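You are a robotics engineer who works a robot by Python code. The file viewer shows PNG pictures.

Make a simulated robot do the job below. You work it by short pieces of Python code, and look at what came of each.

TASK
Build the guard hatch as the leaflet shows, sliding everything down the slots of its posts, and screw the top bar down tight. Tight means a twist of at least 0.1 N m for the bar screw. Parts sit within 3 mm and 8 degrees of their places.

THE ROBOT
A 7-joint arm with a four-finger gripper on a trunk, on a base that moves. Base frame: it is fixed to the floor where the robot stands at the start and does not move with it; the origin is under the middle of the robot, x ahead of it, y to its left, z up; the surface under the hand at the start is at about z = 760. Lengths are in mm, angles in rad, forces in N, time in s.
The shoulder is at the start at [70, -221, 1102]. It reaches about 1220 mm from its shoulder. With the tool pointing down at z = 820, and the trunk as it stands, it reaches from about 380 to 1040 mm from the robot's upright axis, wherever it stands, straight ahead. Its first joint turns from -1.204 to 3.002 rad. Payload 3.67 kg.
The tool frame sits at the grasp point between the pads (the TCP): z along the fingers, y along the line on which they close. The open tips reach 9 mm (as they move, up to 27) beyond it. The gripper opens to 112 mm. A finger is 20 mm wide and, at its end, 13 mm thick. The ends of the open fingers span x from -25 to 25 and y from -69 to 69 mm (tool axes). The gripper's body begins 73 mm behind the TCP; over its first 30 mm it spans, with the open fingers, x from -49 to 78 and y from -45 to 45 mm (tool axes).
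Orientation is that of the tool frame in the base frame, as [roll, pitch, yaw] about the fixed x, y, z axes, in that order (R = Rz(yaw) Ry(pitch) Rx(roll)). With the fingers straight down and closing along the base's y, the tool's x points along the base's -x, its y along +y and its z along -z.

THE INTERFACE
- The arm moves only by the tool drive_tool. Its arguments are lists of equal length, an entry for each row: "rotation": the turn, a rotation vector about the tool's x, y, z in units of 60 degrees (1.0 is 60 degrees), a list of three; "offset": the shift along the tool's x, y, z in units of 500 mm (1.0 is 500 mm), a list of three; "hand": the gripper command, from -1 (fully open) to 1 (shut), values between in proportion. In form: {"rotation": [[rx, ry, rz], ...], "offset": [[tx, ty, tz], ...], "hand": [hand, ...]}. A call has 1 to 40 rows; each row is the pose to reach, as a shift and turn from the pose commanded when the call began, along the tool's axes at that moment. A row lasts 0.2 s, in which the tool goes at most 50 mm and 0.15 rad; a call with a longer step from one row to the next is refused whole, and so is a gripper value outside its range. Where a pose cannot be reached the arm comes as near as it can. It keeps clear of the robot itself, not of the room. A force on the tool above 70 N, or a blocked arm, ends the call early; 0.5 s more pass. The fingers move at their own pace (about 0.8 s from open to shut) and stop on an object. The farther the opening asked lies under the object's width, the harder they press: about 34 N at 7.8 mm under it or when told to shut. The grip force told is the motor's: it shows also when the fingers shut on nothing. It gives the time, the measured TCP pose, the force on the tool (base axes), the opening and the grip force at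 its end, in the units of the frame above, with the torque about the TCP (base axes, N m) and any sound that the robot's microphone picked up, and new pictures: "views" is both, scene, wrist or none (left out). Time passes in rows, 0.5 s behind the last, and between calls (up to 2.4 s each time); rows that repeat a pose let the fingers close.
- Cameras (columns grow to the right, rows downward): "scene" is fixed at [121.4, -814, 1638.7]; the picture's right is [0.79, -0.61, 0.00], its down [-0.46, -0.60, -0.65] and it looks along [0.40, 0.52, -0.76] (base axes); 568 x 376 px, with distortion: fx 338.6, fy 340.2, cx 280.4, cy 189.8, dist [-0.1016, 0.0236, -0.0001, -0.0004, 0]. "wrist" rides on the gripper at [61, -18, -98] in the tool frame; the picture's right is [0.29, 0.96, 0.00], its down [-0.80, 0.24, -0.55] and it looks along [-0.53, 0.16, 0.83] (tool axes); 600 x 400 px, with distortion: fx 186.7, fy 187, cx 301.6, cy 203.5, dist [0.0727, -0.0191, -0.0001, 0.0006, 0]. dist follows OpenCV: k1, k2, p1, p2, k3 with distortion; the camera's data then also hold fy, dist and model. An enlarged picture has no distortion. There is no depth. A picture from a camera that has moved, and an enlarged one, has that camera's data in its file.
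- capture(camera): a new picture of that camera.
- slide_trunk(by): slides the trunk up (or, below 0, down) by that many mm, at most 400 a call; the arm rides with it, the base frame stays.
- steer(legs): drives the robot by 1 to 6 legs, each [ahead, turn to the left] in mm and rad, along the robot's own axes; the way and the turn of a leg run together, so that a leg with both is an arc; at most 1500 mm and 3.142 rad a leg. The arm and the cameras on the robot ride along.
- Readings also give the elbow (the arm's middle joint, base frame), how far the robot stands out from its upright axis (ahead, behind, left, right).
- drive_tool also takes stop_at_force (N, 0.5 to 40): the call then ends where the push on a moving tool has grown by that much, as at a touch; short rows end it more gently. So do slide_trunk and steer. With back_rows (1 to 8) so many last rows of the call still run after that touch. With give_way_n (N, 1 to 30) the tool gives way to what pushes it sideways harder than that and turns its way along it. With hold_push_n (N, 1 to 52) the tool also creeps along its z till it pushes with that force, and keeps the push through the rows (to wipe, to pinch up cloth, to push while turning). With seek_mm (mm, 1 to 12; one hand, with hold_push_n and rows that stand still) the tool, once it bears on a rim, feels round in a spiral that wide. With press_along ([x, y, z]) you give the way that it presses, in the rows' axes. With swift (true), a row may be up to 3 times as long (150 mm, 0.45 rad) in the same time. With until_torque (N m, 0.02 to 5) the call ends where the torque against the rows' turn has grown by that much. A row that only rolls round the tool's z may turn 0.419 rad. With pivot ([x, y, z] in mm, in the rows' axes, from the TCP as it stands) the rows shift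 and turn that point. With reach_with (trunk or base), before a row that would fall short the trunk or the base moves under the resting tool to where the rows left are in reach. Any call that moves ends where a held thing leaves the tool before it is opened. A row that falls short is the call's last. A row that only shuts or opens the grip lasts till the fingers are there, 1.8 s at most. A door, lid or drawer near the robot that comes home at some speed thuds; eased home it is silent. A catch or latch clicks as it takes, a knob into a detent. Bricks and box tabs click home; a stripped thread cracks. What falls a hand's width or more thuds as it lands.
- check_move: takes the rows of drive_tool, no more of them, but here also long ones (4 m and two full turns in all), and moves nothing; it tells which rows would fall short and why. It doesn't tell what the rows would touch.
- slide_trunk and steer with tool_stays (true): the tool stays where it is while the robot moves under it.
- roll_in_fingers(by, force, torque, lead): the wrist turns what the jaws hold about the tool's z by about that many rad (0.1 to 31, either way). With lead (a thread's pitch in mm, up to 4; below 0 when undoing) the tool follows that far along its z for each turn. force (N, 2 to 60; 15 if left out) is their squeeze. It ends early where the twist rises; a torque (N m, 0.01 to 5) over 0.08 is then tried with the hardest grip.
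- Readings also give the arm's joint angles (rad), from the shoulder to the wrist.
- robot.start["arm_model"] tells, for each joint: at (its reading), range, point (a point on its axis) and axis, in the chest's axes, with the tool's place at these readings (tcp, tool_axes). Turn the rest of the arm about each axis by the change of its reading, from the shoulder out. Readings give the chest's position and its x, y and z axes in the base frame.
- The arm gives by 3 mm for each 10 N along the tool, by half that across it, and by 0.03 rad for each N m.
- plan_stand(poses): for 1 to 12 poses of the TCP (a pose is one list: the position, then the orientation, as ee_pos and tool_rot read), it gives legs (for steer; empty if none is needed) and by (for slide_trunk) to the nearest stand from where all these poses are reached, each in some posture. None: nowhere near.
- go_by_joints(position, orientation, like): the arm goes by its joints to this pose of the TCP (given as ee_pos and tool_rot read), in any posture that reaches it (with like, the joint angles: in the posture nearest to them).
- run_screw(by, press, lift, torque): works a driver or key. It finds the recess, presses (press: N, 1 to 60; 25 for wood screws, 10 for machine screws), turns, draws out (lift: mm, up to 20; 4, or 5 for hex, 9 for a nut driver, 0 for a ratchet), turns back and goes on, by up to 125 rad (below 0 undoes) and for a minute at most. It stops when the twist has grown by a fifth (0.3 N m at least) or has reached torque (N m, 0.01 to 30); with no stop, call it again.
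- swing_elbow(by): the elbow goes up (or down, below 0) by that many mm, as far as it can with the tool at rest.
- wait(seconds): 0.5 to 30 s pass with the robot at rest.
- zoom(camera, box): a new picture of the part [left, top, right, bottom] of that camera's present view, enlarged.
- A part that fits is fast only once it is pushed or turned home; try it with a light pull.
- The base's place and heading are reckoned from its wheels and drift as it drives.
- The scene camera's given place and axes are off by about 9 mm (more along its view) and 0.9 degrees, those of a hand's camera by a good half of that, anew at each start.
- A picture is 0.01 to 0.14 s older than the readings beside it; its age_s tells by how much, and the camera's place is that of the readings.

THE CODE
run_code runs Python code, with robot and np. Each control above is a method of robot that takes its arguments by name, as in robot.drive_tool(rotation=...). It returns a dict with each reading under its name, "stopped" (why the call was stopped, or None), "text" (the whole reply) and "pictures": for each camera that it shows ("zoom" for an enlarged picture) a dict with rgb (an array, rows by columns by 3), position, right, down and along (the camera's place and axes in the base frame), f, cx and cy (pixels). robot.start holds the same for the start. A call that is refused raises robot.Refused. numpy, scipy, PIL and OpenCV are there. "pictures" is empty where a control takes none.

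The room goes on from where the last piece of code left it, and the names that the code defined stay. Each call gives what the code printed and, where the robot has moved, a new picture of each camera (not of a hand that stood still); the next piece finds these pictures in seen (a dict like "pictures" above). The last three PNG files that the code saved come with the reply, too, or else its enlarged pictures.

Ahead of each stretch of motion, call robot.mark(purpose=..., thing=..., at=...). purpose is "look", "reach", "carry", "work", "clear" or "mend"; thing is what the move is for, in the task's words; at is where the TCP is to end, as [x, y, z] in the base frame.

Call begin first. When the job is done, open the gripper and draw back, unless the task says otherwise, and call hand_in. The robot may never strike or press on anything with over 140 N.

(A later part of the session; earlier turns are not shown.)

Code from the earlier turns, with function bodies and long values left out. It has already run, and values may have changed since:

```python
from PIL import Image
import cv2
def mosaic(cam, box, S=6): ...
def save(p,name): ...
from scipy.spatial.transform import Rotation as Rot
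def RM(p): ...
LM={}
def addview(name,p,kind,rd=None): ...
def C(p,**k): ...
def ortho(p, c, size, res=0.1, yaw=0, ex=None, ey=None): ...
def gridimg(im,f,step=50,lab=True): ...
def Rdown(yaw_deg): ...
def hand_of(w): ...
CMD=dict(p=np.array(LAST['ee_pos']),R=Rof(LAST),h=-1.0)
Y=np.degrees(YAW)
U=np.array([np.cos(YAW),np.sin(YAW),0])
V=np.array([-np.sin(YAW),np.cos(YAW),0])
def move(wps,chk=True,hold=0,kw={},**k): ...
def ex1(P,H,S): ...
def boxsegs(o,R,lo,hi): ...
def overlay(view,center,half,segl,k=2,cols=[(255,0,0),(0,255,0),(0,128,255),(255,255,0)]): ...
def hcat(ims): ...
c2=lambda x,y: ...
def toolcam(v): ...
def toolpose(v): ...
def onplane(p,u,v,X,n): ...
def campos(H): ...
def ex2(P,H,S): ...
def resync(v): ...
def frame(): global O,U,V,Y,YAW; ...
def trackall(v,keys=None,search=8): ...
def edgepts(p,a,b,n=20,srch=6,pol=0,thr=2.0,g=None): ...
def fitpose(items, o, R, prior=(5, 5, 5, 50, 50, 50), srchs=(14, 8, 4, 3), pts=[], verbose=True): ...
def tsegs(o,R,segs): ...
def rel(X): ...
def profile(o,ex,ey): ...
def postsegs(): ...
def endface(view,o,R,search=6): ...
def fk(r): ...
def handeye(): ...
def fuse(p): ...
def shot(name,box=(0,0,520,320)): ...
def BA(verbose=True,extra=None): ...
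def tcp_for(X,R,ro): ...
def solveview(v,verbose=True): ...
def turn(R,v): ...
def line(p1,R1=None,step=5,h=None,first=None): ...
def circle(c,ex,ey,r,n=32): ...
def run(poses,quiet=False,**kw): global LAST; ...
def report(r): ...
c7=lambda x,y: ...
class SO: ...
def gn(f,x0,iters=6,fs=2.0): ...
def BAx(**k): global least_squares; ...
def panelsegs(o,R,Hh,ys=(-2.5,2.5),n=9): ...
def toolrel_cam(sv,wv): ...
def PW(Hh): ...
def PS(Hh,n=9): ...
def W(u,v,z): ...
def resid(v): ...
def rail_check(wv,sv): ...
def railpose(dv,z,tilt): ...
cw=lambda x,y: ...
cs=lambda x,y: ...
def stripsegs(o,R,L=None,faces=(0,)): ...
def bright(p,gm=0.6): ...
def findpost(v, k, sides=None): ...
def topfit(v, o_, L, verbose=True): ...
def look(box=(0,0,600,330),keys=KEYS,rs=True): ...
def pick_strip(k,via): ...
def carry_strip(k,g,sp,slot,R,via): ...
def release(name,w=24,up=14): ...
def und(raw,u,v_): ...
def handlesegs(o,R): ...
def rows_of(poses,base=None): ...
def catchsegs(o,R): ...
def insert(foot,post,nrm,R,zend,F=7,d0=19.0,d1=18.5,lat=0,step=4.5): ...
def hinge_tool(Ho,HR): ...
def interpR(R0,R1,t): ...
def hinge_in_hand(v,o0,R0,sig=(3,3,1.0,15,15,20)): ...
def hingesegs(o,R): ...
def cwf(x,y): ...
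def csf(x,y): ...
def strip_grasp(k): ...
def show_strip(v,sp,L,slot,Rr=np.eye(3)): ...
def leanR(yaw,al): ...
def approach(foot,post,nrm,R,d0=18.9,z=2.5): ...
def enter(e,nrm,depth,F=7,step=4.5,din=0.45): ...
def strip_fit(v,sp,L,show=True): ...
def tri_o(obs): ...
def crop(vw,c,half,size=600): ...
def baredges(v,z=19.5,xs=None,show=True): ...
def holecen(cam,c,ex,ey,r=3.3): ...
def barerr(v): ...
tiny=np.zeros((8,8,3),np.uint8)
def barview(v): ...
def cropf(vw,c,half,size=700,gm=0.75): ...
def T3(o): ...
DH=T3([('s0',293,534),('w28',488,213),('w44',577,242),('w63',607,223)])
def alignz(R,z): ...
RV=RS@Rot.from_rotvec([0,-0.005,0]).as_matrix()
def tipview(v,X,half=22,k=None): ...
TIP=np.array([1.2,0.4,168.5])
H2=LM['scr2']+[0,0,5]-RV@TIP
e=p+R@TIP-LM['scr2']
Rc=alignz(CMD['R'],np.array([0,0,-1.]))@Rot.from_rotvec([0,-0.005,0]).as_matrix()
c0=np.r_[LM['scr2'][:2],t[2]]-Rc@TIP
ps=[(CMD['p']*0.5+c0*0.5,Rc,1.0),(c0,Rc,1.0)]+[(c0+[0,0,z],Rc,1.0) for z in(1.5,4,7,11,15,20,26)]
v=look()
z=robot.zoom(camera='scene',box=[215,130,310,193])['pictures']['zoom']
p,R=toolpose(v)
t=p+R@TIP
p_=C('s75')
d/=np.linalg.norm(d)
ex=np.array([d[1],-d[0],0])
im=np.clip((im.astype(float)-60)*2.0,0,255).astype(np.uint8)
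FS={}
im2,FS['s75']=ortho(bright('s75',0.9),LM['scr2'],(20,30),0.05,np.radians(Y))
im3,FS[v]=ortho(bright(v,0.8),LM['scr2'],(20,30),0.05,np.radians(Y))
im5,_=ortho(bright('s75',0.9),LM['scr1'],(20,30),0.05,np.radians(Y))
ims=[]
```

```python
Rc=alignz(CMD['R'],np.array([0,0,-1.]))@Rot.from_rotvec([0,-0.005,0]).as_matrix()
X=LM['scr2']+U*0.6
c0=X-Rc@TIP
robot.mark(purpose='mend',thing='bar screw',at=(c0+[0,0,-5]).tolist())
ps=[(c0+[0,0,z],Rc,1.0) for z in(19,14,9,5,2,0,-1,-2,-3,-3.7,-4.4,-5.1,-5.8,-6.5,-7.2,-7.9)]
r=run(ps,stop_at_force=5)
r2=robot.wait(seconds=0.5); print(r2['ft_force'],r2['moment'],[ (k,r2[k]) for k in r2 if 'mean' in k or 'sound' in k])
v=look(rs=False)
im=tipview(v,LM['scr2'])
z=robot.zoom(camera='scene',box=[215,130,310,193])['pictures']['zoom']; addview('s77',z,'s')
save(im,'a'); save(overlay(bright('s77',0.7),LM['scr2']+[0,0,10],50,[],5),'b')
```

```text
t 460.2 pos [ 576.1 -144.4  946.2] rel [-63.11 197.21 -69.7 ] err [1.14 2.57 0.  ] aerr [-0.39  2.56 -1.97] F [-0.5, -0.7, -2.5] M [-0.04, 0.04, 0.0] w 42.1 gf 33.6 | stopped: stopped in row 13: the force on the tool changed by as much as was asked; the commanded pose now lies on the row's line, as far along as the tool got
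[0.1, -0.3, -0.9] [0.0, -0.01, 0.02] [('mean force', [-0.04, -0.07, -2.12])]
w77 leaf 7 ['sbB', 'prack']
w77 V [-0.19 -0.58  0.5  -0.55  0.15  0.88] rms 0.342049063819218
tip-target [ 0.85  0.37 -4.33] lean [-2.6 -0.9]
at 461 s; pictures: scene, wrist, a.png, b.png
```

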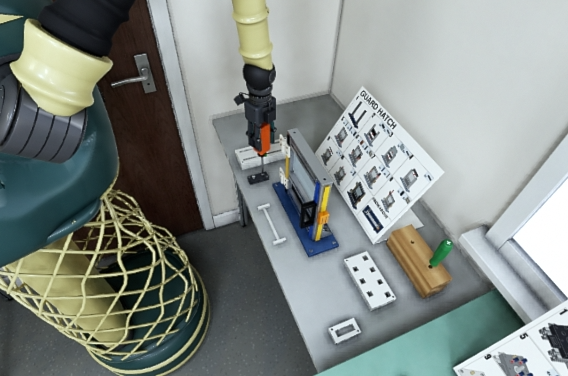

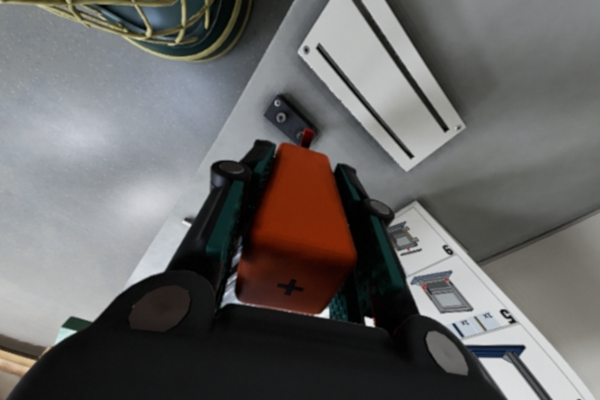

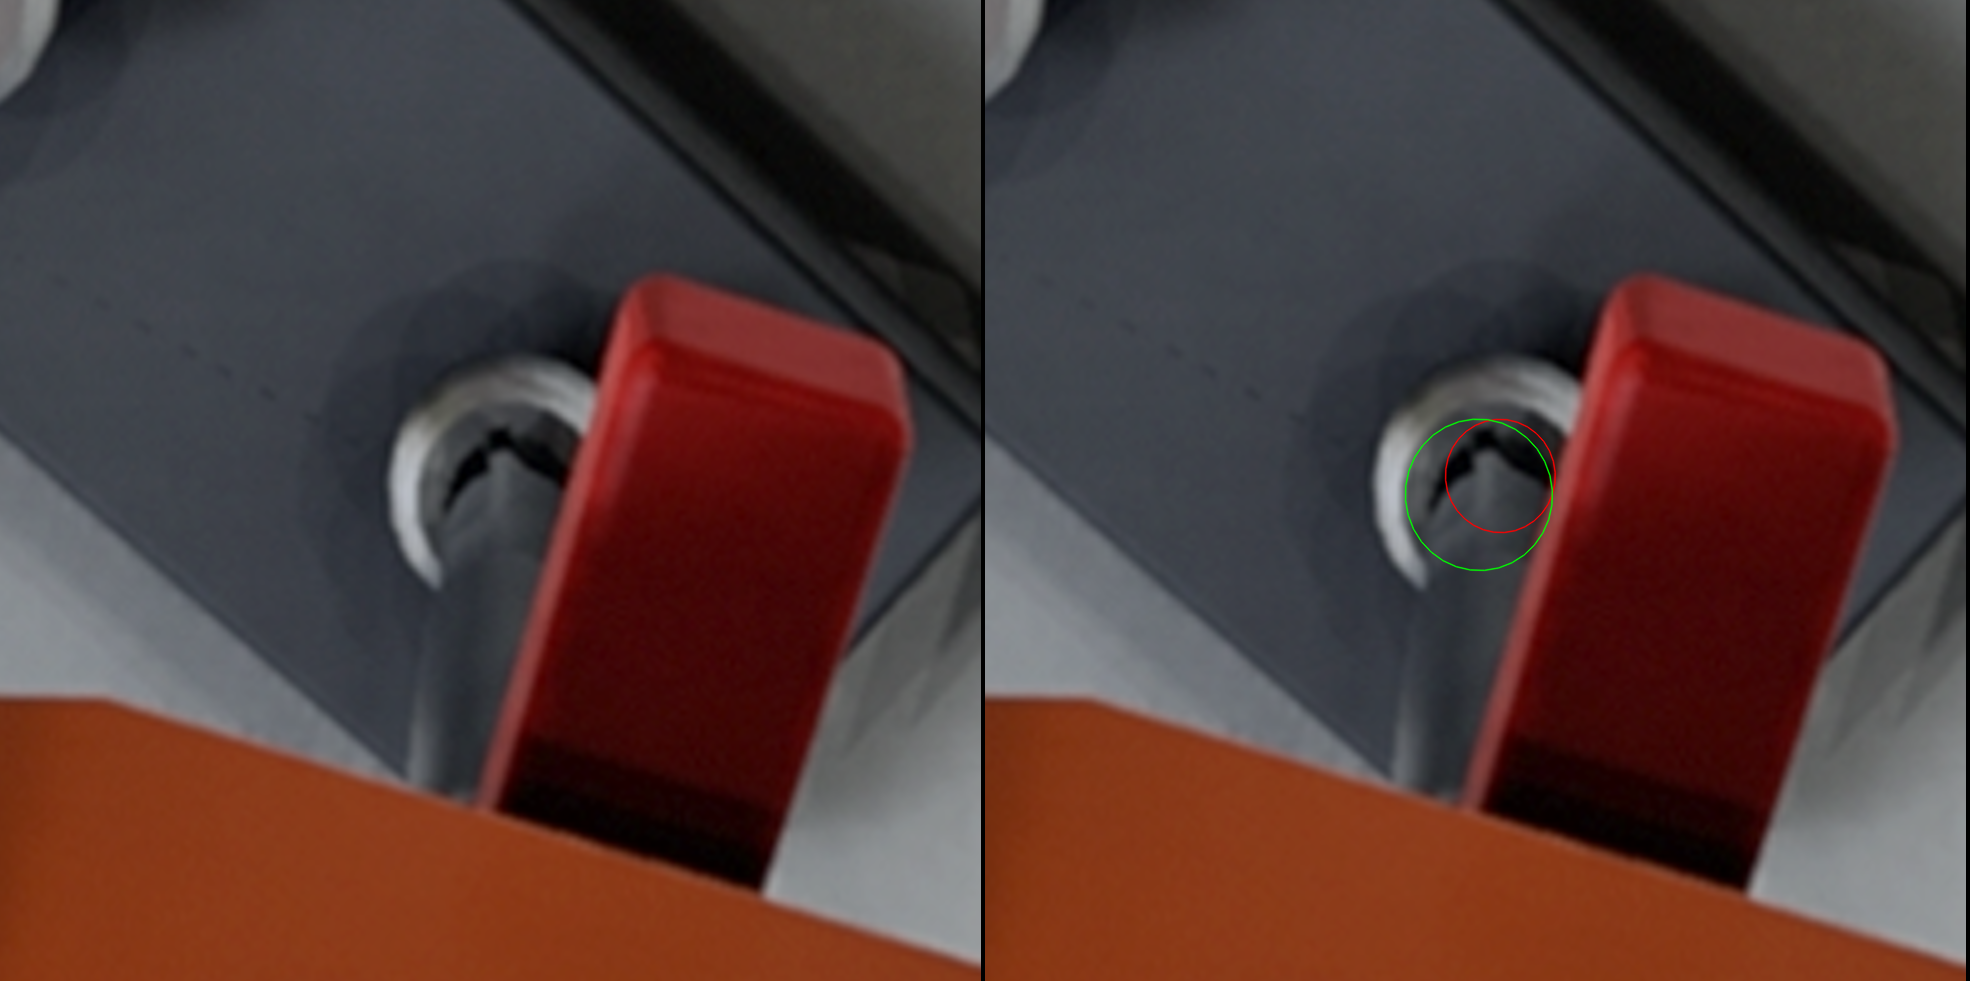

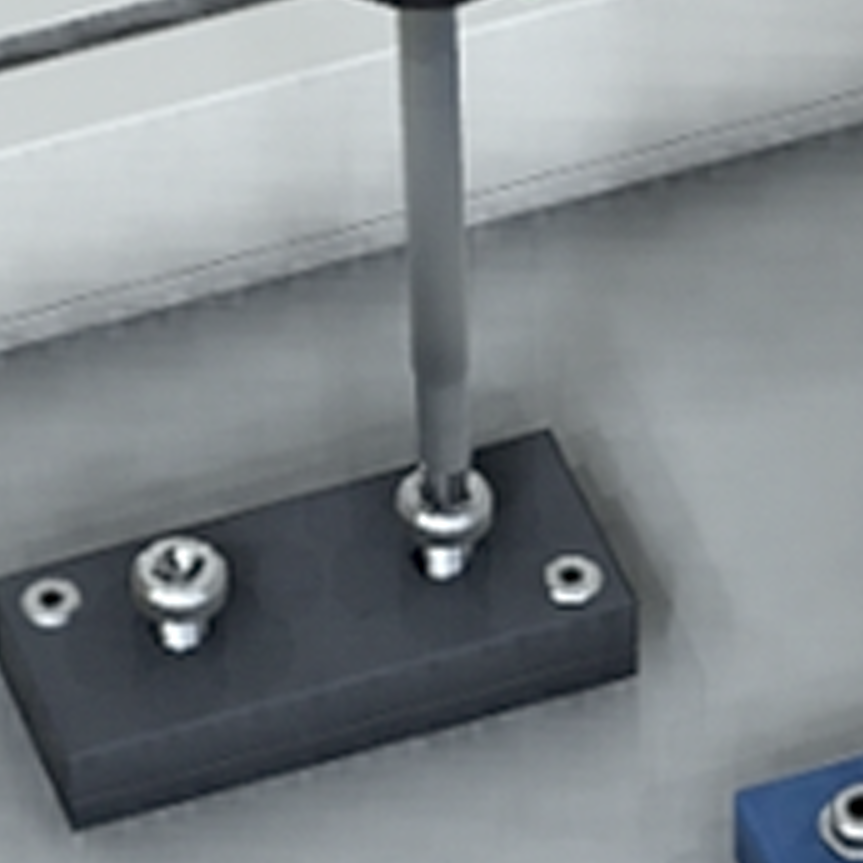

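```python
resync(v)
Rc=CMD['R'].copy(); c0=CMD['p']-U*0.7-V*0.3
r=run([(c0,Rc,1.0),(c0+[0,0,-0.8],Rc,1.0),(c0+[0,0,-1.5],Rc,1.0),(c0+[0,0,-1.5],Rc,1.0),(c0+[0,0,-1.5],Rc,1.0)])
print(r['text'])
robot.mark(purpose='carry',thing='bar screw',at=(c0+[0,0,26]).tolist())
r=run([(c0+[0,0,z],Rc,1.0) for z in(0,1,2.5,5,8,12,16,21,26)])
v=look()
im=tipview(v,LM['scr2'])
z=robot.zoom(camera='scene',box=[215,130,310,193])['pictures']['zoom']; addview('s78',z,'s')
save(overlay(bright('s78',0.7),LM['scr2']+[0,0,10],50,[],5),'b')
```

```text
resync dp [0.77 0.44 0.07] da [-0.87  2.59 -0.8 ]
t 461.8 pos [ 573.8 -144.7  944.4] rel [-65.25 196.31 -71.5 ] err [-1.18  1.94 -0.37] aerr [ 0.78 -2.01 -1.16] F [0.8, -0.3, 1.9] M [0.02, -0.09, -0.01] w 42.1 gf 33.7 | stopped: None
   mean force : [0.52, 0.18, 0.81]
clock: 461.8
ee_pos: [573.8, -144.7, 944.4]
tool_rot: [-3.141, 0.005, 1.72]
ft_force: [0.8, -0.3, 1.9]
mean force: [0.52, 0.18, 0.81]
moment: [0.02, -0.09, -0.01]
width: 42.1
grasp_force: 33.7
joint angles: [2.354, -0.072, 0.131, 2.187, -0.288, -0.171, 1.847]
elbow: [463.6, -179.0, 1635.3]
joints allow a turn about the tool's z of: [2.269, -5.76]
trunk travel left (down, up): [-743.0, 97.0]
robot x, y, heading: [0.2, 3.9, -0.001]
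stands out: [637.0, 280.0, 300.0, 300.0]
chest position: [0.3, -0.2, 1294.7]
chest axes: [[1.0, 0.0, -0.0002], [0.0, 1.0, 0.0001], [0.0002, -0.0001, 1.0]]
t 464.0 pos [ 574.2 -142.9  971.3] rel [-65.34 198.15 -44.6 ] err [-0.78  3.74 -0.97] aerr [ 0.48 -0.03 -1.17] F [-0.5, -0.5, -2.8] M [0.01, -0.01, 0.04] w 42.1 gf 33.4 | stopped: None
w78 leaf 6 ['sbB', 'prack']
w78 V [ 0.01 -1.26  0.51 -0.74 -0.5   0.47] rms 0.2969033689854195
resync dp [-0.33  0.3  -0.7 ] da [-0.08 -0.56 -0.03]
tip-target [-0.16  0.28 20.97] lean [-2. -1.]
at 464 s; pictures: scene, wrist, b.png
```

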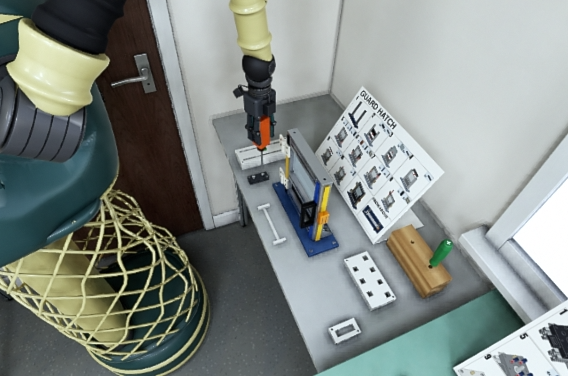

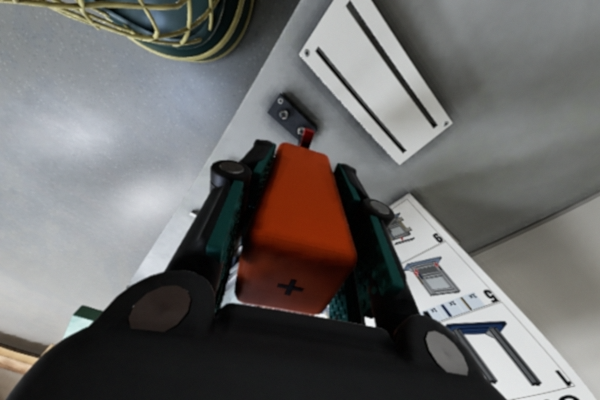

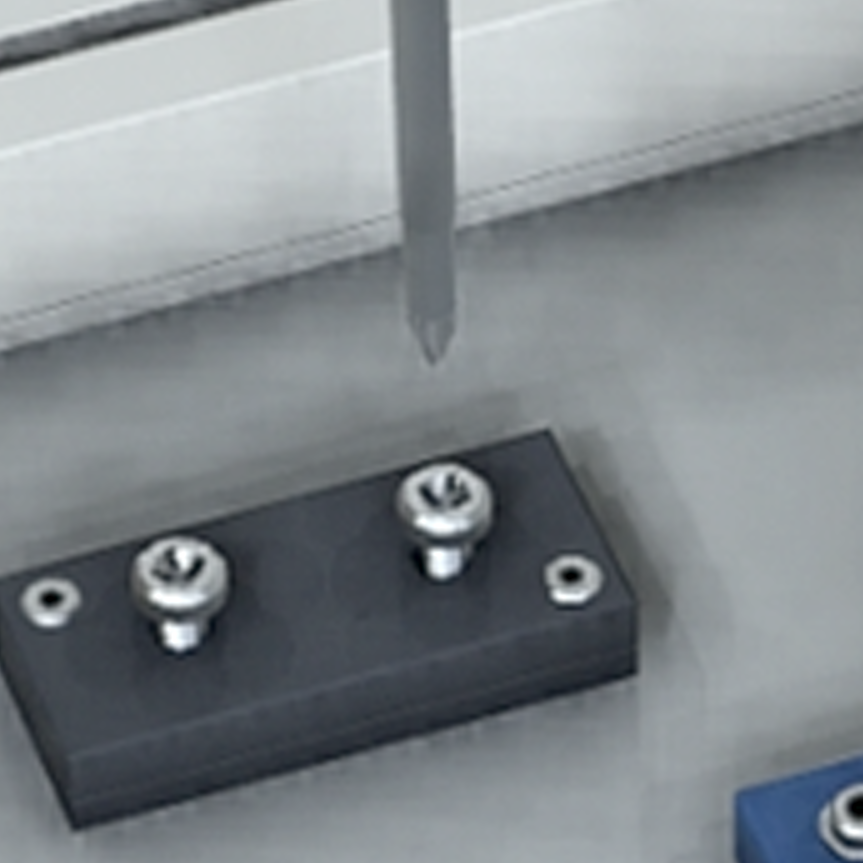

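```python
HD=DH+V*0.35
Hh=HD+[0,0,6]-RV@TIP
robot.mark(purpose='mend',thing='electric driver',at=Hh.tolist())
R0=CMD['R'].copy()
wps=[(W(-64,208,1075),interpR(R0,RV,0.3),1.0),(W(100,215,1095),interpR(R0,RV,0.7),1.0),(W(130,-140,1095),RV,1.0),(Hh+[0,0,50],RV,1.0),(Hh,RV,1.0)]
r=move(wps,rad=[45,70,60,25])
v=look()
im=tipview(v,HD)
z=robot.zoom(camera='scene',box=[370,200,465,263])['pictures']['zoom']; addview('s79',z,'s')
p,R=toolpose(v)
save(im,'a'); save(overlay(bright('s79',0.8),HD+[0,0,10],40,[circle(p+R@TIP,U,V,1),circle(HD,U,V,5.3)],5),'b')
```

```text
t 468.8 pos [ 739.5 -649.7 1003.4] rel [ 228.96 -246.32  -12.5 ] err [-1.25  1.96 -0.1 ] aerr [-2.87 -4.4  -0.03] F [0.5, 0.9, -3.1] M [0.04, 0.03, -0.01] w 42.1 gf 33.5 | stopped: None
w79 leaf 40 []
w79 V [-0.16 -1.38 -1.02  0.87  0.16 -0.32] rms 0.5017204119342372
resync dp [-0.35  0.15 -1.01] da [-2.08 -3.78  0.31]
tip-target [ 0.33 -0.12  4.99] lean [ 3.8 -2.1]
at 469 s; pictures: scene, wrist, a.png, b.png
```

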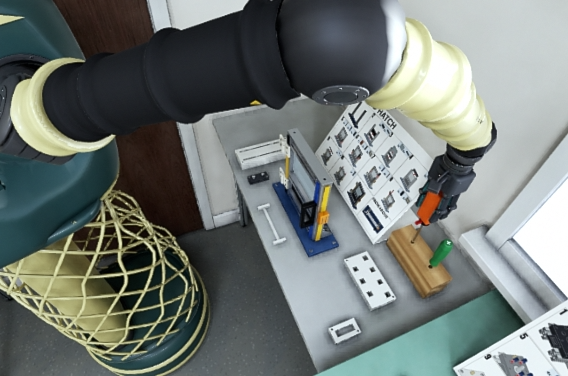

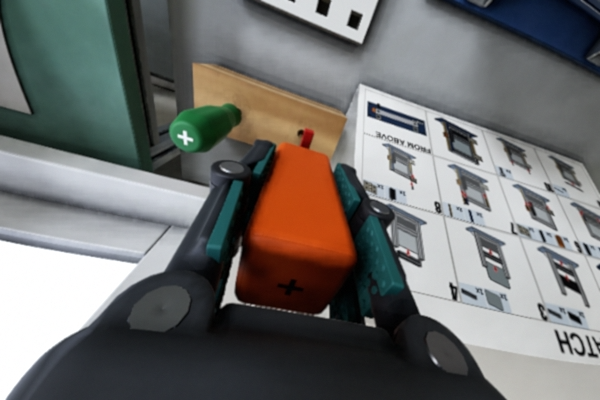

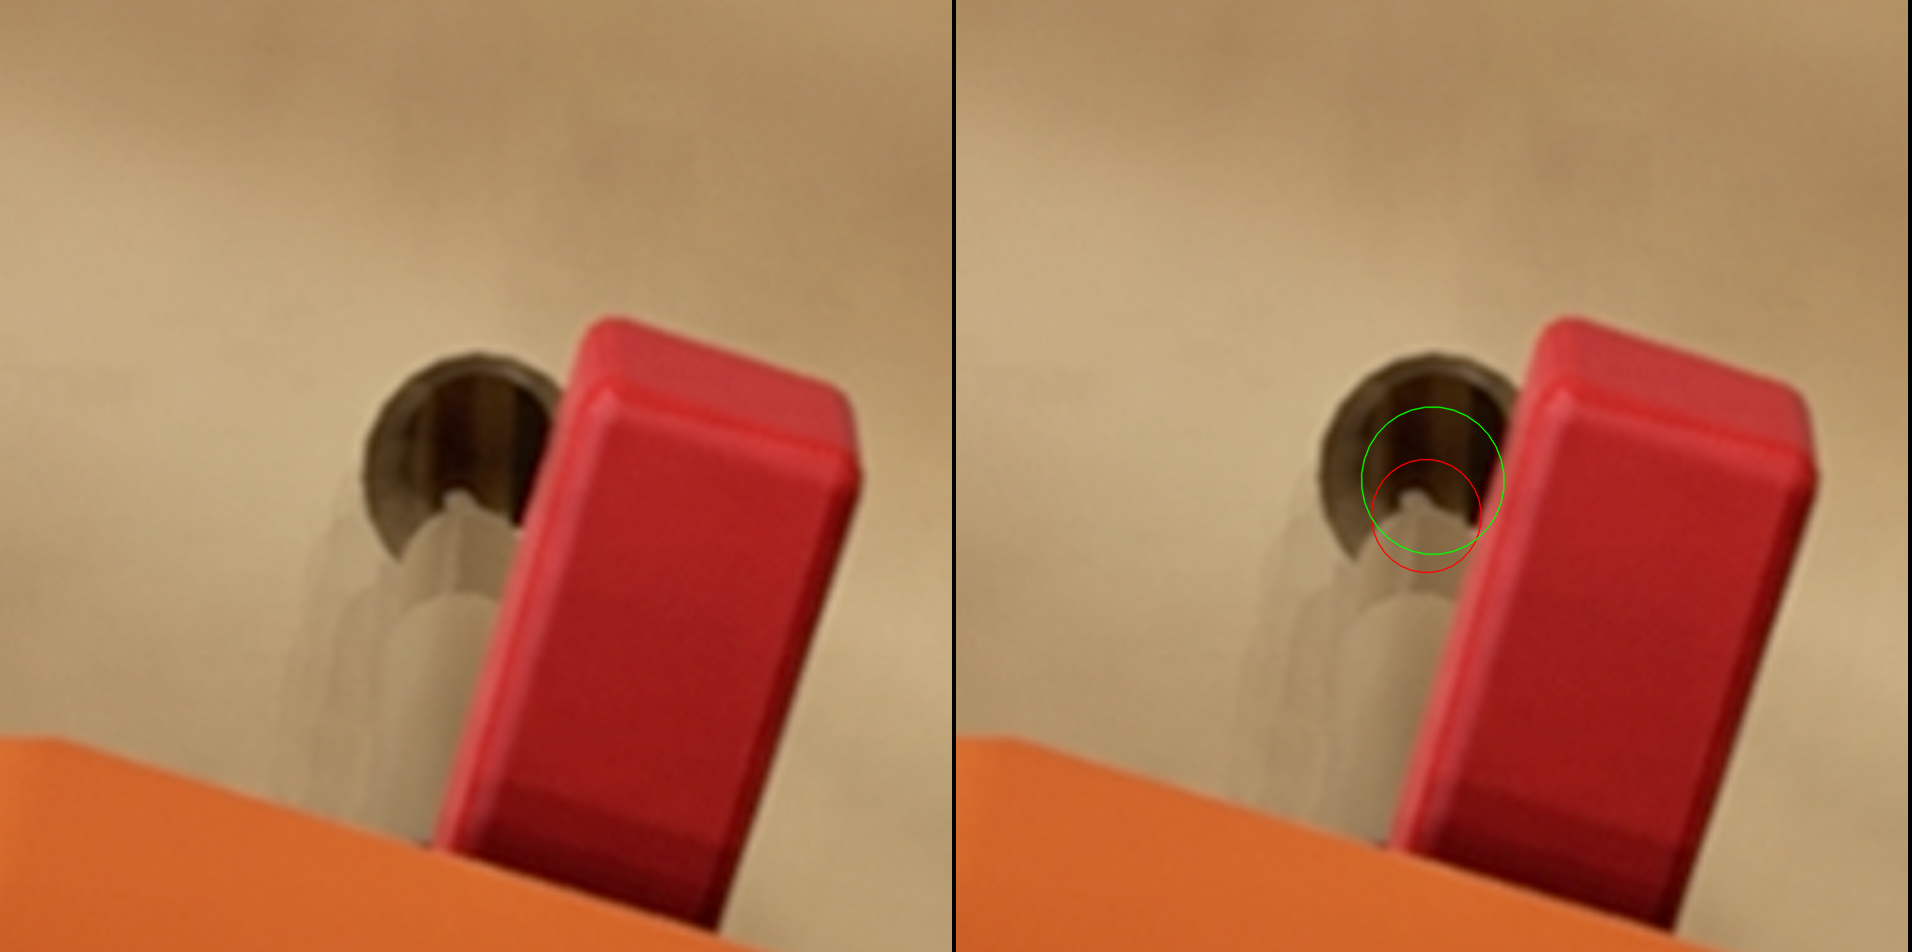

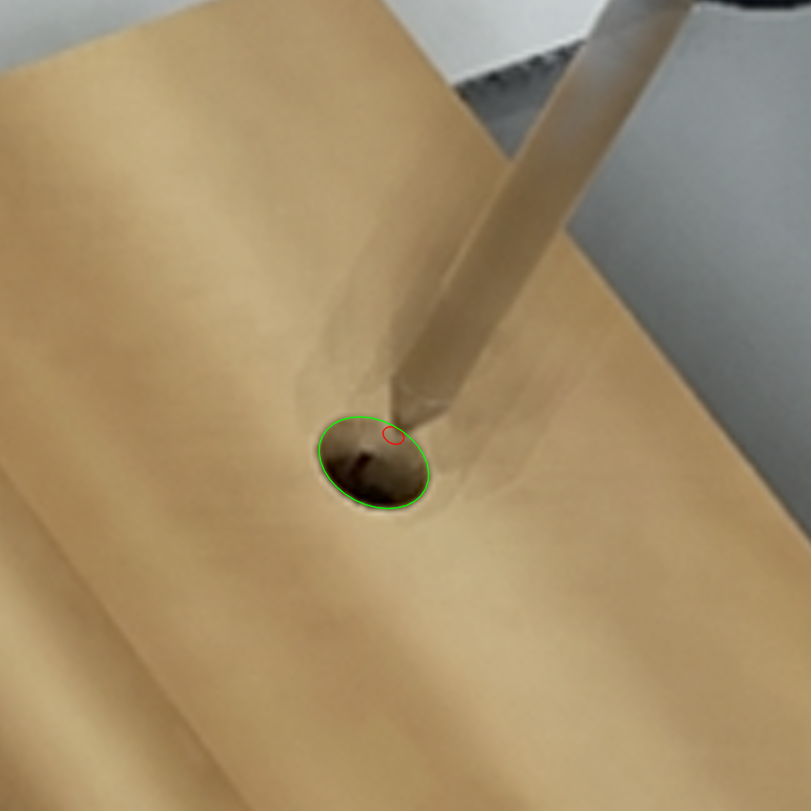

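```python
Rc=CMD['R'].copy(); p0=CMD['p'].copy(); p1=np.r_[p0[:2]-U[:2]*0.3,931.6]
robot.mark(purpose='carry',thing='electric driver',at=p1.tolist())
ps=line(p1+[0,0,3],Rc,step=5)+line(p1,Rc,step=1.5,first=p1+[0,0,3])
r=run(ps,stop_at_force=8)
v=look(rs=False); p,R=toolpose(v); print('tip',rel(p+R@TIP),(p+R@TIP)[2])
save(tiny,'a')
if (p+R@TIP)[2]<766:
    p1=CMD['p'].copy()
    robot.mark(purpose='clear',thing='electric driver',at=(p1+[0,0,100]).tolist())
    r=run([(p1,Rc,hand_of(64))]*3)
    print('ok')
```

```text
t 473.1 pos [ 739.4 -650.6  932.4] rel [ 229.11 -247.22  -83.5 ] err [-0.7   0.84  0.8 ] aerr [ 5.61 -4.46 -0.27] F [0.3, -0.7, -2.6] M [-0.08, -0.01, -0.03] w 42.1 gf 33.9 | stopped: None
w80 leaf 25 []
w80 V [-0.32 -0.11  0.08  0.66 -0.58  0.02] rms 0.5121458924676582
tip [ 230.29 -246.73 -252.37] 763.5304109348908
t 474.0 pos [ 739.7 -649.   931.8] rel [ 228.97 -245.59  -84.1 ] err [-0.4   2.44  0.2 ] aerr [ 8.07 -3.05  1.74] F [0.0, -0.4, -0.4] M [0.01, -0.02, -0.01] w 63.7 gf 0.0 | stopped: None
   mean force : [0.11, -0.29, -0.4]
ok
at 474 s; pictures: scene, wrist, a.png
```

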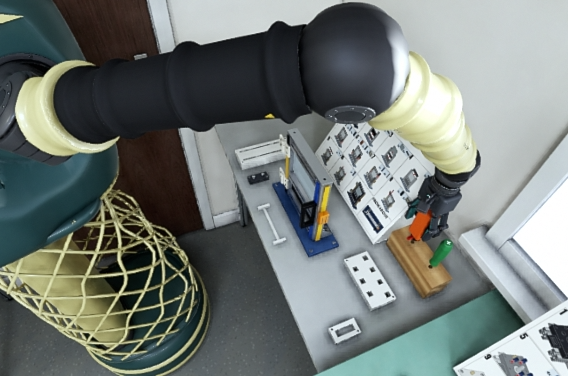

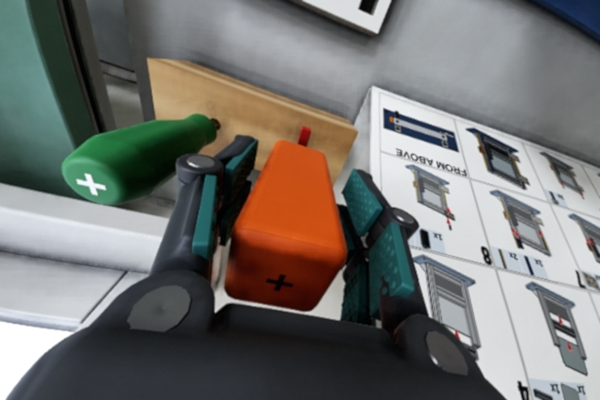

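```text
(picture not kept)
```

```python
FS={};ims=[]
for vw in ['s78','w78']:
    im,FS[vw]=ortho(bright(vw,0.8),LM['scr2'],(20,20),0.05,np.radians(Y)); ims.append(gridimg(im,0))
save(hcat(ims),'a')
addview('s80',mosaic('scene',(250,110,350,270)),'s')
b=bright('s80',0.8)
im,f=ortho(b,W(-18,0,900),(340,300),0.3,ex=-V,ey=np.array([0,0,-1.])); print(rel(f(0,0)))
save(gridimg(im,0),'b')
```

```text
[-18.  169.8  34.1]
at 474 s; pictures: a.png, b.png
```

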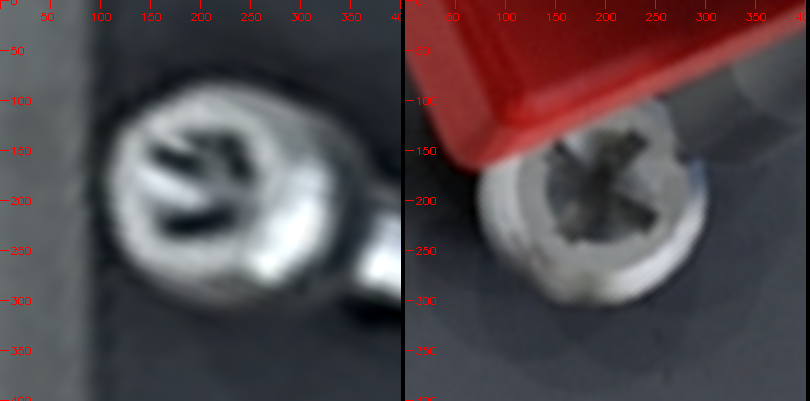

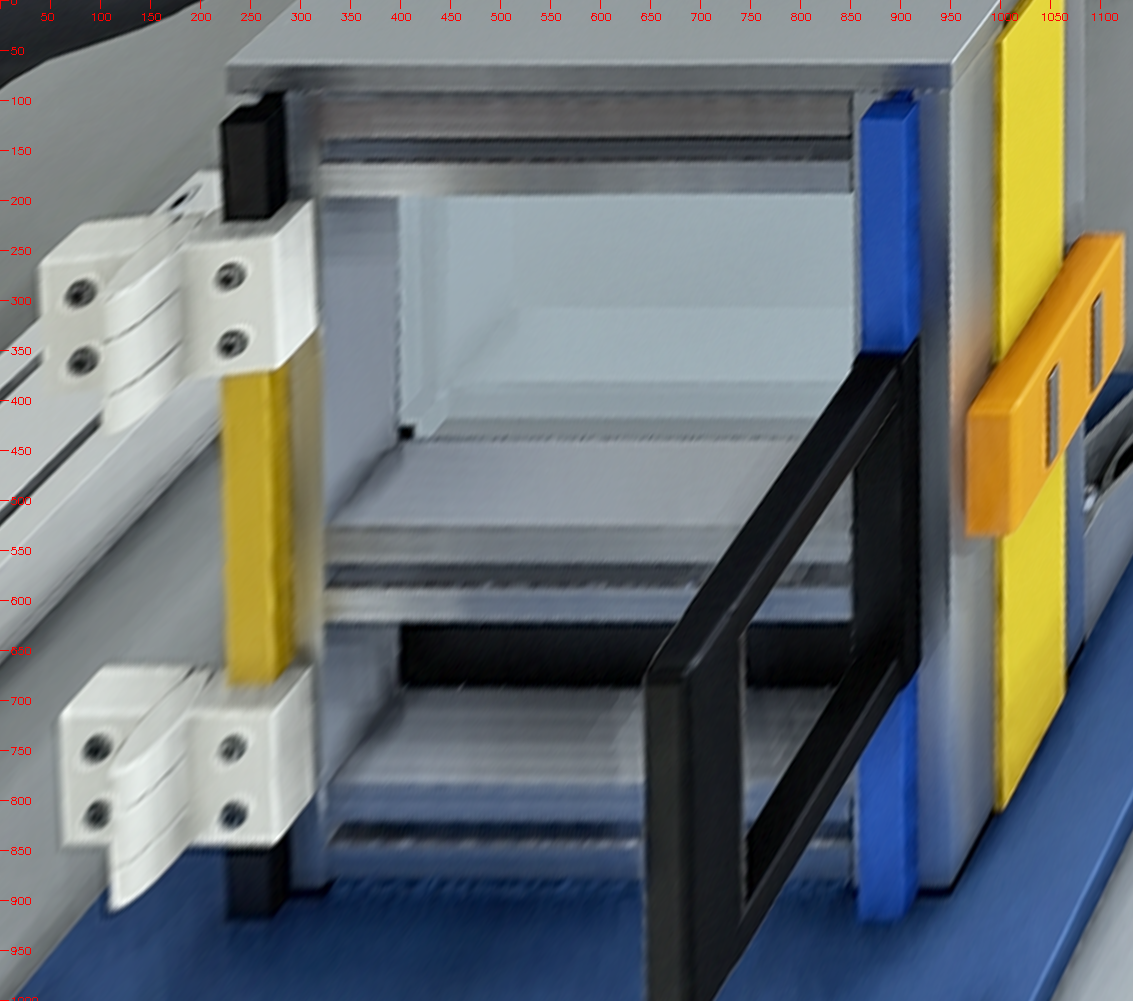

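```python
RP=Rdown(215+Y)
SG=np.array([15,0,27-5.6])     # head top in the tool frame
X=LM['scr2']+U*0.5+V*0.2
G=X-RP@SG; print(rel(G),G)
p1=CMD['p'].copy(); R0=CMD['R'].copy()
robot.mark(purpose='reach',thing='bar screw',at=G.tolist())
h24=hand_of(24)
wps=[(p1+[0,0,150],R0,hand_of(64)),(G+V*6+[0,0,1095-G[2]],RP,h24),(G+[0,0,60],RP,h24),(G,RP,h24)]
r=move(wps,rad=[50,60,10])
v=look()
Image.fromarray(cv2.resize(bright(v,0.8)['rgb'],None,fx=0.4,fy=0.4,interpolation=cv2.INTER_AREA)).save('a.png')
p,R=toolpose(v); print(R.T@(X-p))
tc=toolcam(v); tc['rgb']=bright(v,0.7)['rgb']
im,f=ortho(tc,SG,(40,40),0.05,ex=np.array([0,1.,0]),ey=np.array([-1.,0,0])); save(gridimg(im,0),'b')
```

```text
[ -51.12  203.72 -212.4 ] [ 589.39 -141.32  803.49]
t 480.1 pos [ 589.2 -138.1  807. ] rel [ -52.16  206.77 -208.9 ] err [-0.19  3.22  3.51] aerr [ 0.11 -2.08  1.3 ] F [-0.1, -0.5, 0.4] M [0.0, 0.01, 0.0] w 24.0 gf 0.0 | stopped: None
w81 leaf 2 ['sbB', 'bFL', 'bBL', 'prack']
w81 V [-0.75 -0.32 -0.13  0.32 -0.23 -0.7 ] rms 0.4753818674631042
resync dp [-0.51  2.49  4.29] da [ 1.14 -2.99  0.45]
[15.44 -2.52 25.64]
at 480 s; pictures: scene, wrist, a.png, b.png
```

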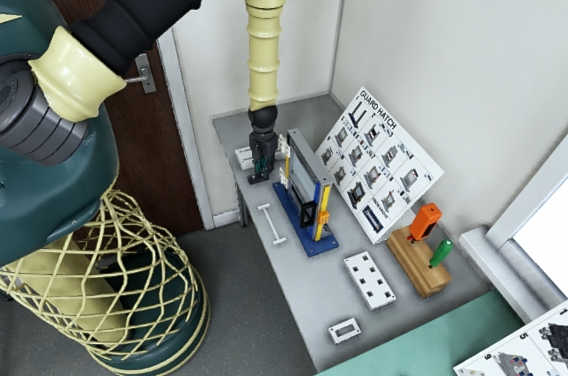

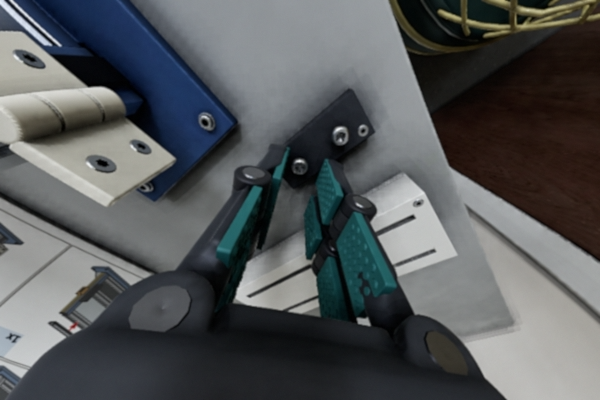

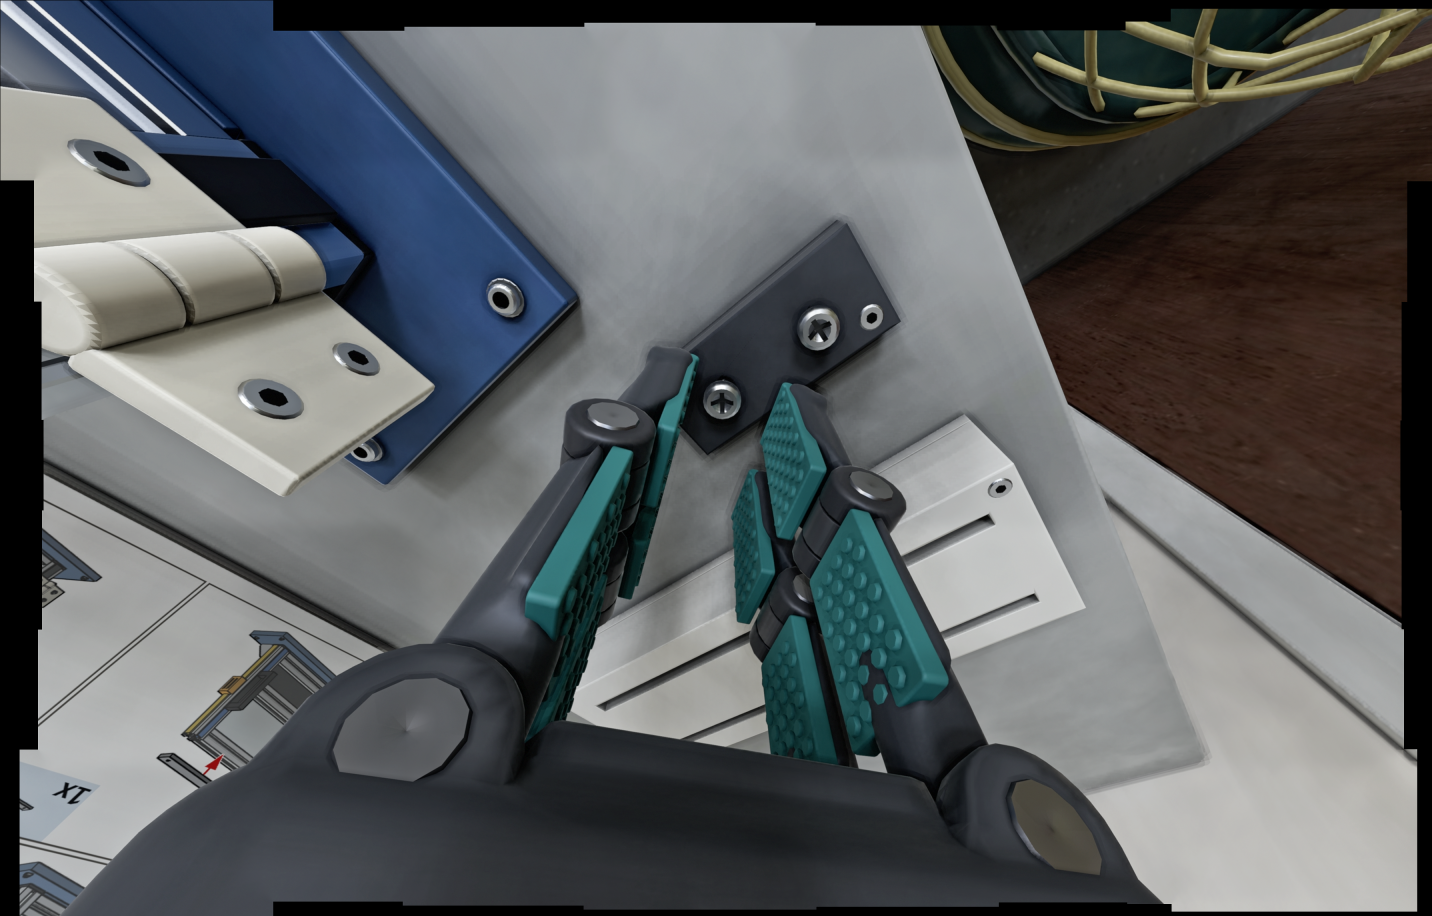

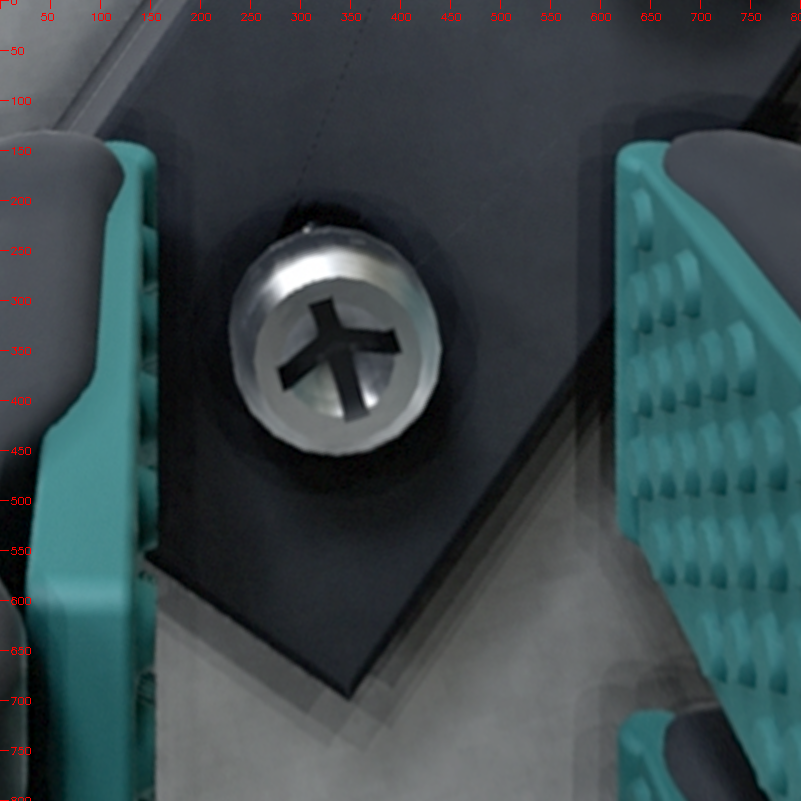

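```python
def headin(v,z,guess=None):
    tc=toolcam(v); tc['rgb']=bright(v,0.7)['rgb']
    im,f=ortho(tc,np.array([15,0,z]),(30,30),0.05,ex=np.array([0,1.,0]),ey=np.array([-1.,0,0])); return gridimg(im,0),f
Rc=CMD['R'].copy()
G=X-Rc@np.array([15.5,0,21.4])
ps=line(G,Rc,step=2.5,h=hand_of(18))
r=run(ps)
v=look()
p,R=toolpose(v); e=R.T@(X-p); print(e)
im,f=headin(v,e[2]); save(im,'a')
```

```text
t 481.4 pos [ 590.1 -141.7  802.1] rel [ -50.33  203.54 -213.8 ] err [ 0.3  -0.53 -1.44] aerr [-1.03  0.9   0.84] F [0.2, 0.5, 0.6] M [0.01, -0.05, -0.02] w 17.9 gf 0.0 | stopped: None
w82 leaf 2 ['sbB', 'bFL', 'prack']
w82 V [ 0.24  0.37  0.61  1.12 -0.92 -0.17] rms 0.31503895683073113
resync dp [ 0.76 -0.07 -0.56] da [-0.03  0.17  0.05]
[16.18  0.32 20.84]
at 481 s; pictures: scene, wrist, a.png
```

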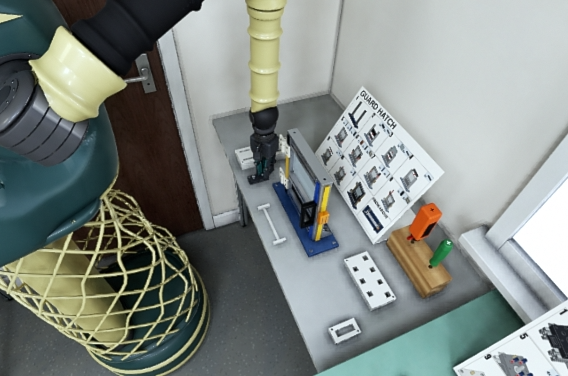

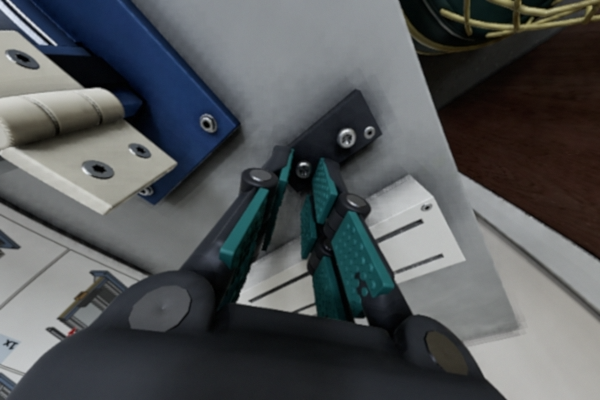

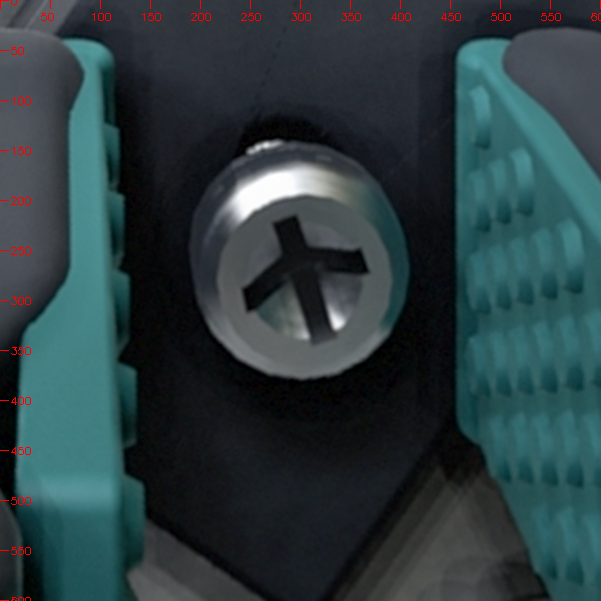

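```python
Rc=CMD['R'].copy(); p0=CMD['p'].copy(); hs=hand_of(6)
r=run([(p0,Rc,hs)]*3)
assert 8<r['width']<12.5
robot.mark(purpose='carry',thing='bar screw',at=(W(0,95,1023.9+26)-Rc@np.array([16,0,20.8])).tolist())
r=run([(p0+[0,0,z],Rc,hs) for z in(3,8,16,28)])
v=look()
im,f=headin(v,20.84); save(im,'a')
def sshot(name,X,w=95):
    p_=robot.capture(camera='scene')['pictures']['scene'] if False else None
    q=C('s78'); d=X-q['position']; c=RM(q)@d; x,y=c[0]/c[2],c[1]/c[2]; r2=x*x+y*y; k=1-0.1016*r2+0.0236*r2*r2
    u_,v_=280.4+338.6*x*k,189.8+340.2*y*k; h=w*376/568
    z=robot.zoom(camera='scene',box=[int(u_-w/2),int(v_-h/2),int(u_-w/2)+w,int(v_-h/2)+int(round(h))])['pictures']['zoom']; addview(name,z,'s'); return name
def sview(name,X,size=(30,40),res=0.05,gm=0.8):
    p_=C(name); d=X-p_['position']; d[2]=0; d/=np.linalg.norm(d); ex=np.array([d[1],-d[0],0])
    im,f=ortho(bright(name,gm),X,size,res,ex=ex,ey=np.array([0,0,-1.])); return gridimg(im,0),f
p,R=toolpose(v); Hd=p+R@np.array([16,0,20.84])
sshot('s83',Hd); im2,f2=sview('s83',Hd+[0,0,-10],(30,50)); save(im2,'b')
```

```text
t 482.4 pos [ 590.3 -142.2  801.8] rel [ -50.01  203.12 -214.1 ] err [-0.25 -0.96 -1.19] aerr [ 0.72  2.41 -0.2 ] F [-0.3, 0.9, 0.9] M [-0.02, 0.04, -0.02] w 11.0 gf 19.9 | stopped: None
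   mean force : [0.03, 0.04, 0.38]
t 483.8 pos [ 590.3 -141.   829.5] rel [ -50.33  204.27 -186.4 ] err [-0.25  0.24 -1.49] aerr [2.  1.8 0.8] F [-0.5, 0.1, -0.7] M [-0.03, 0.0, 0.0] w 11.0 gf 19.5 | stopped: None
w83 leaf 3 ['sbA', 'sbB', 'bFL', 'prack']
w83 V [-0.23  0.01 -0.15 -1.18 -0.7  -0.07] rms 0.2610121821112662
dropped ['sbA']
resync dp [-0.6  -0.39 -0.51] da [-0.08  0.48  0.06]
at 484 s; pictures: scene, wrist, a.png, b.png
```

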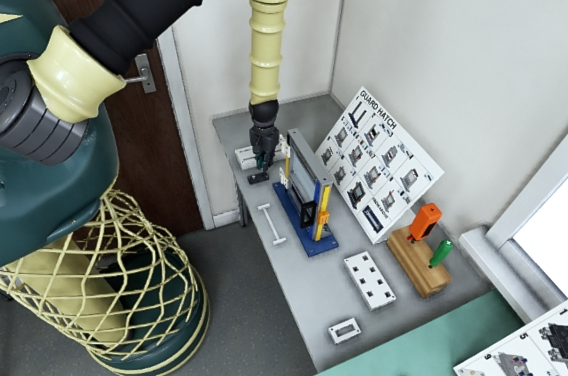

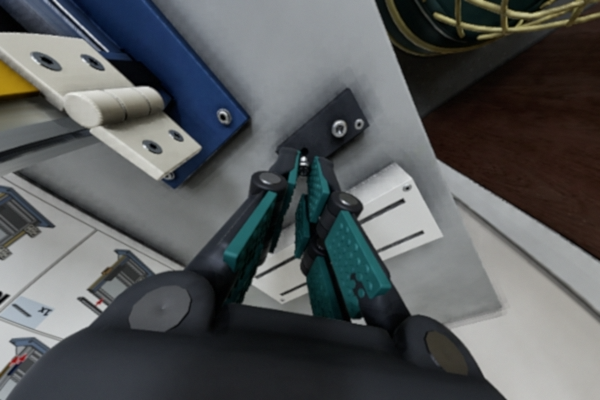

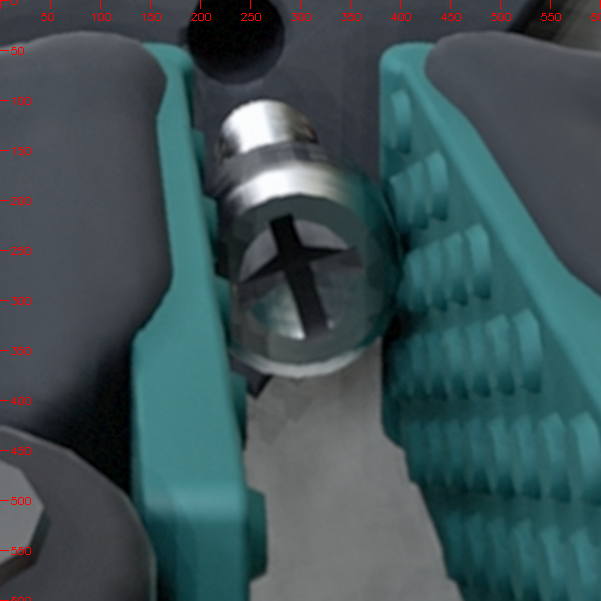

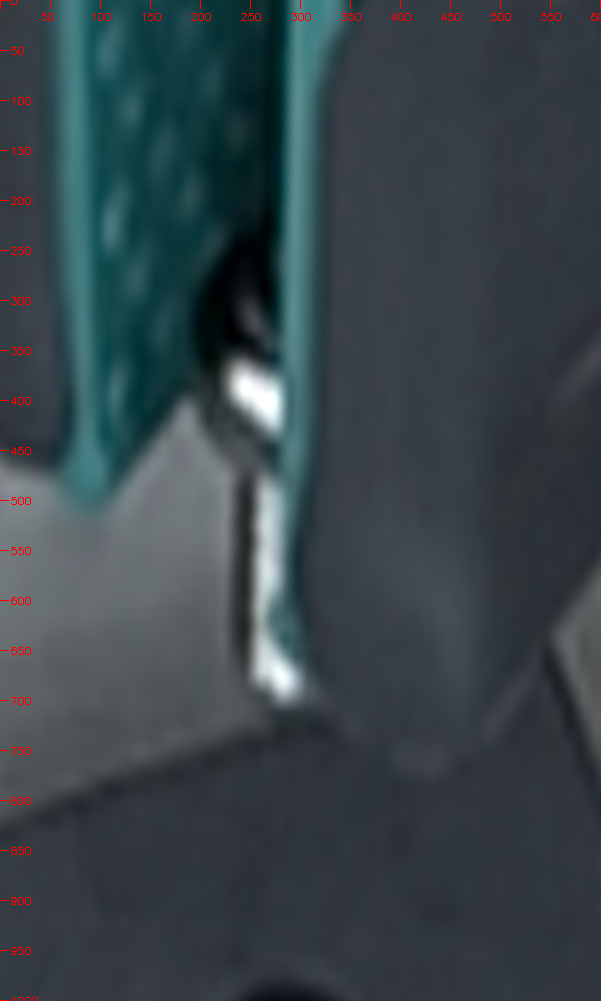

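```python
ST_=np.array([15.9,0.4,38.8])
HL=W(0.5,95.0,1023.9); HR=W(0.6,-95.1,1023.9)
T=HL+[0,0,12]-RP@ST_
p0=CMD['p'].copy()
wps=[(np.r_[p0[:2],1100],RP,hs),(np.r_[T[:2],1100],RP,hs),(T,RP,hs)]
r=move(wps,rad=[45,20],vmax=40)
v=look()
def holeview(v,Hx):
    b=bright(v,0.8); p,R=toolpose(v); t=p+R@ST_; print('tip-hole',rel(t)-rel(Hx))
    im,f=ortho(b,Hx,(44,44),0.05,np.radians(Y))
    cv2.circle(im,(440,440),66,(255,0,0),1)
    cv2.rectangle(im,(140,140),(740,740),(255,0,0),1)
    return gridimg(im,0)
im=holeview(v,HL); im1,_=headin(v,20.84)
sshot('s84',HL); p,R=toolpose(v)
im2=overlay(bright('s84',0.8),HL+[0,0,8],35,[circle(p+R@ST_,U,V,2.75),circle(HL,U,V,3.3)],5)
save(im,'a'); save(hcat([im1,im2]),'b')
```

```text
t 486.7 pos [ 625.9 -255.6 1074.7] rel [ 14.51 103.29  58.8 ] err [ 0.59 -0.68  0.  ] aerr [6.21 2.21 0.3 ] F [-0.1, -0.2, 0.6] M [-0.01, 0.01, 0.03] w 11.0 gf 19.0 | stopped: None
w84 leaf 33 ['sbA', 'sbB', 'bFL', 'prack']
w84 V [ 0.16 -1.21 -0.88 -2.03 -0.69 -0.2 ] rms 0.4137749555377429
resync dp [ 1.47 -2.43 -1.02] da [4.28 0.51 0.11]
tip-hole [ 2.   -1.8  10.96]
at 487 s; pictures: scene, wrist, a.png, b.png
```

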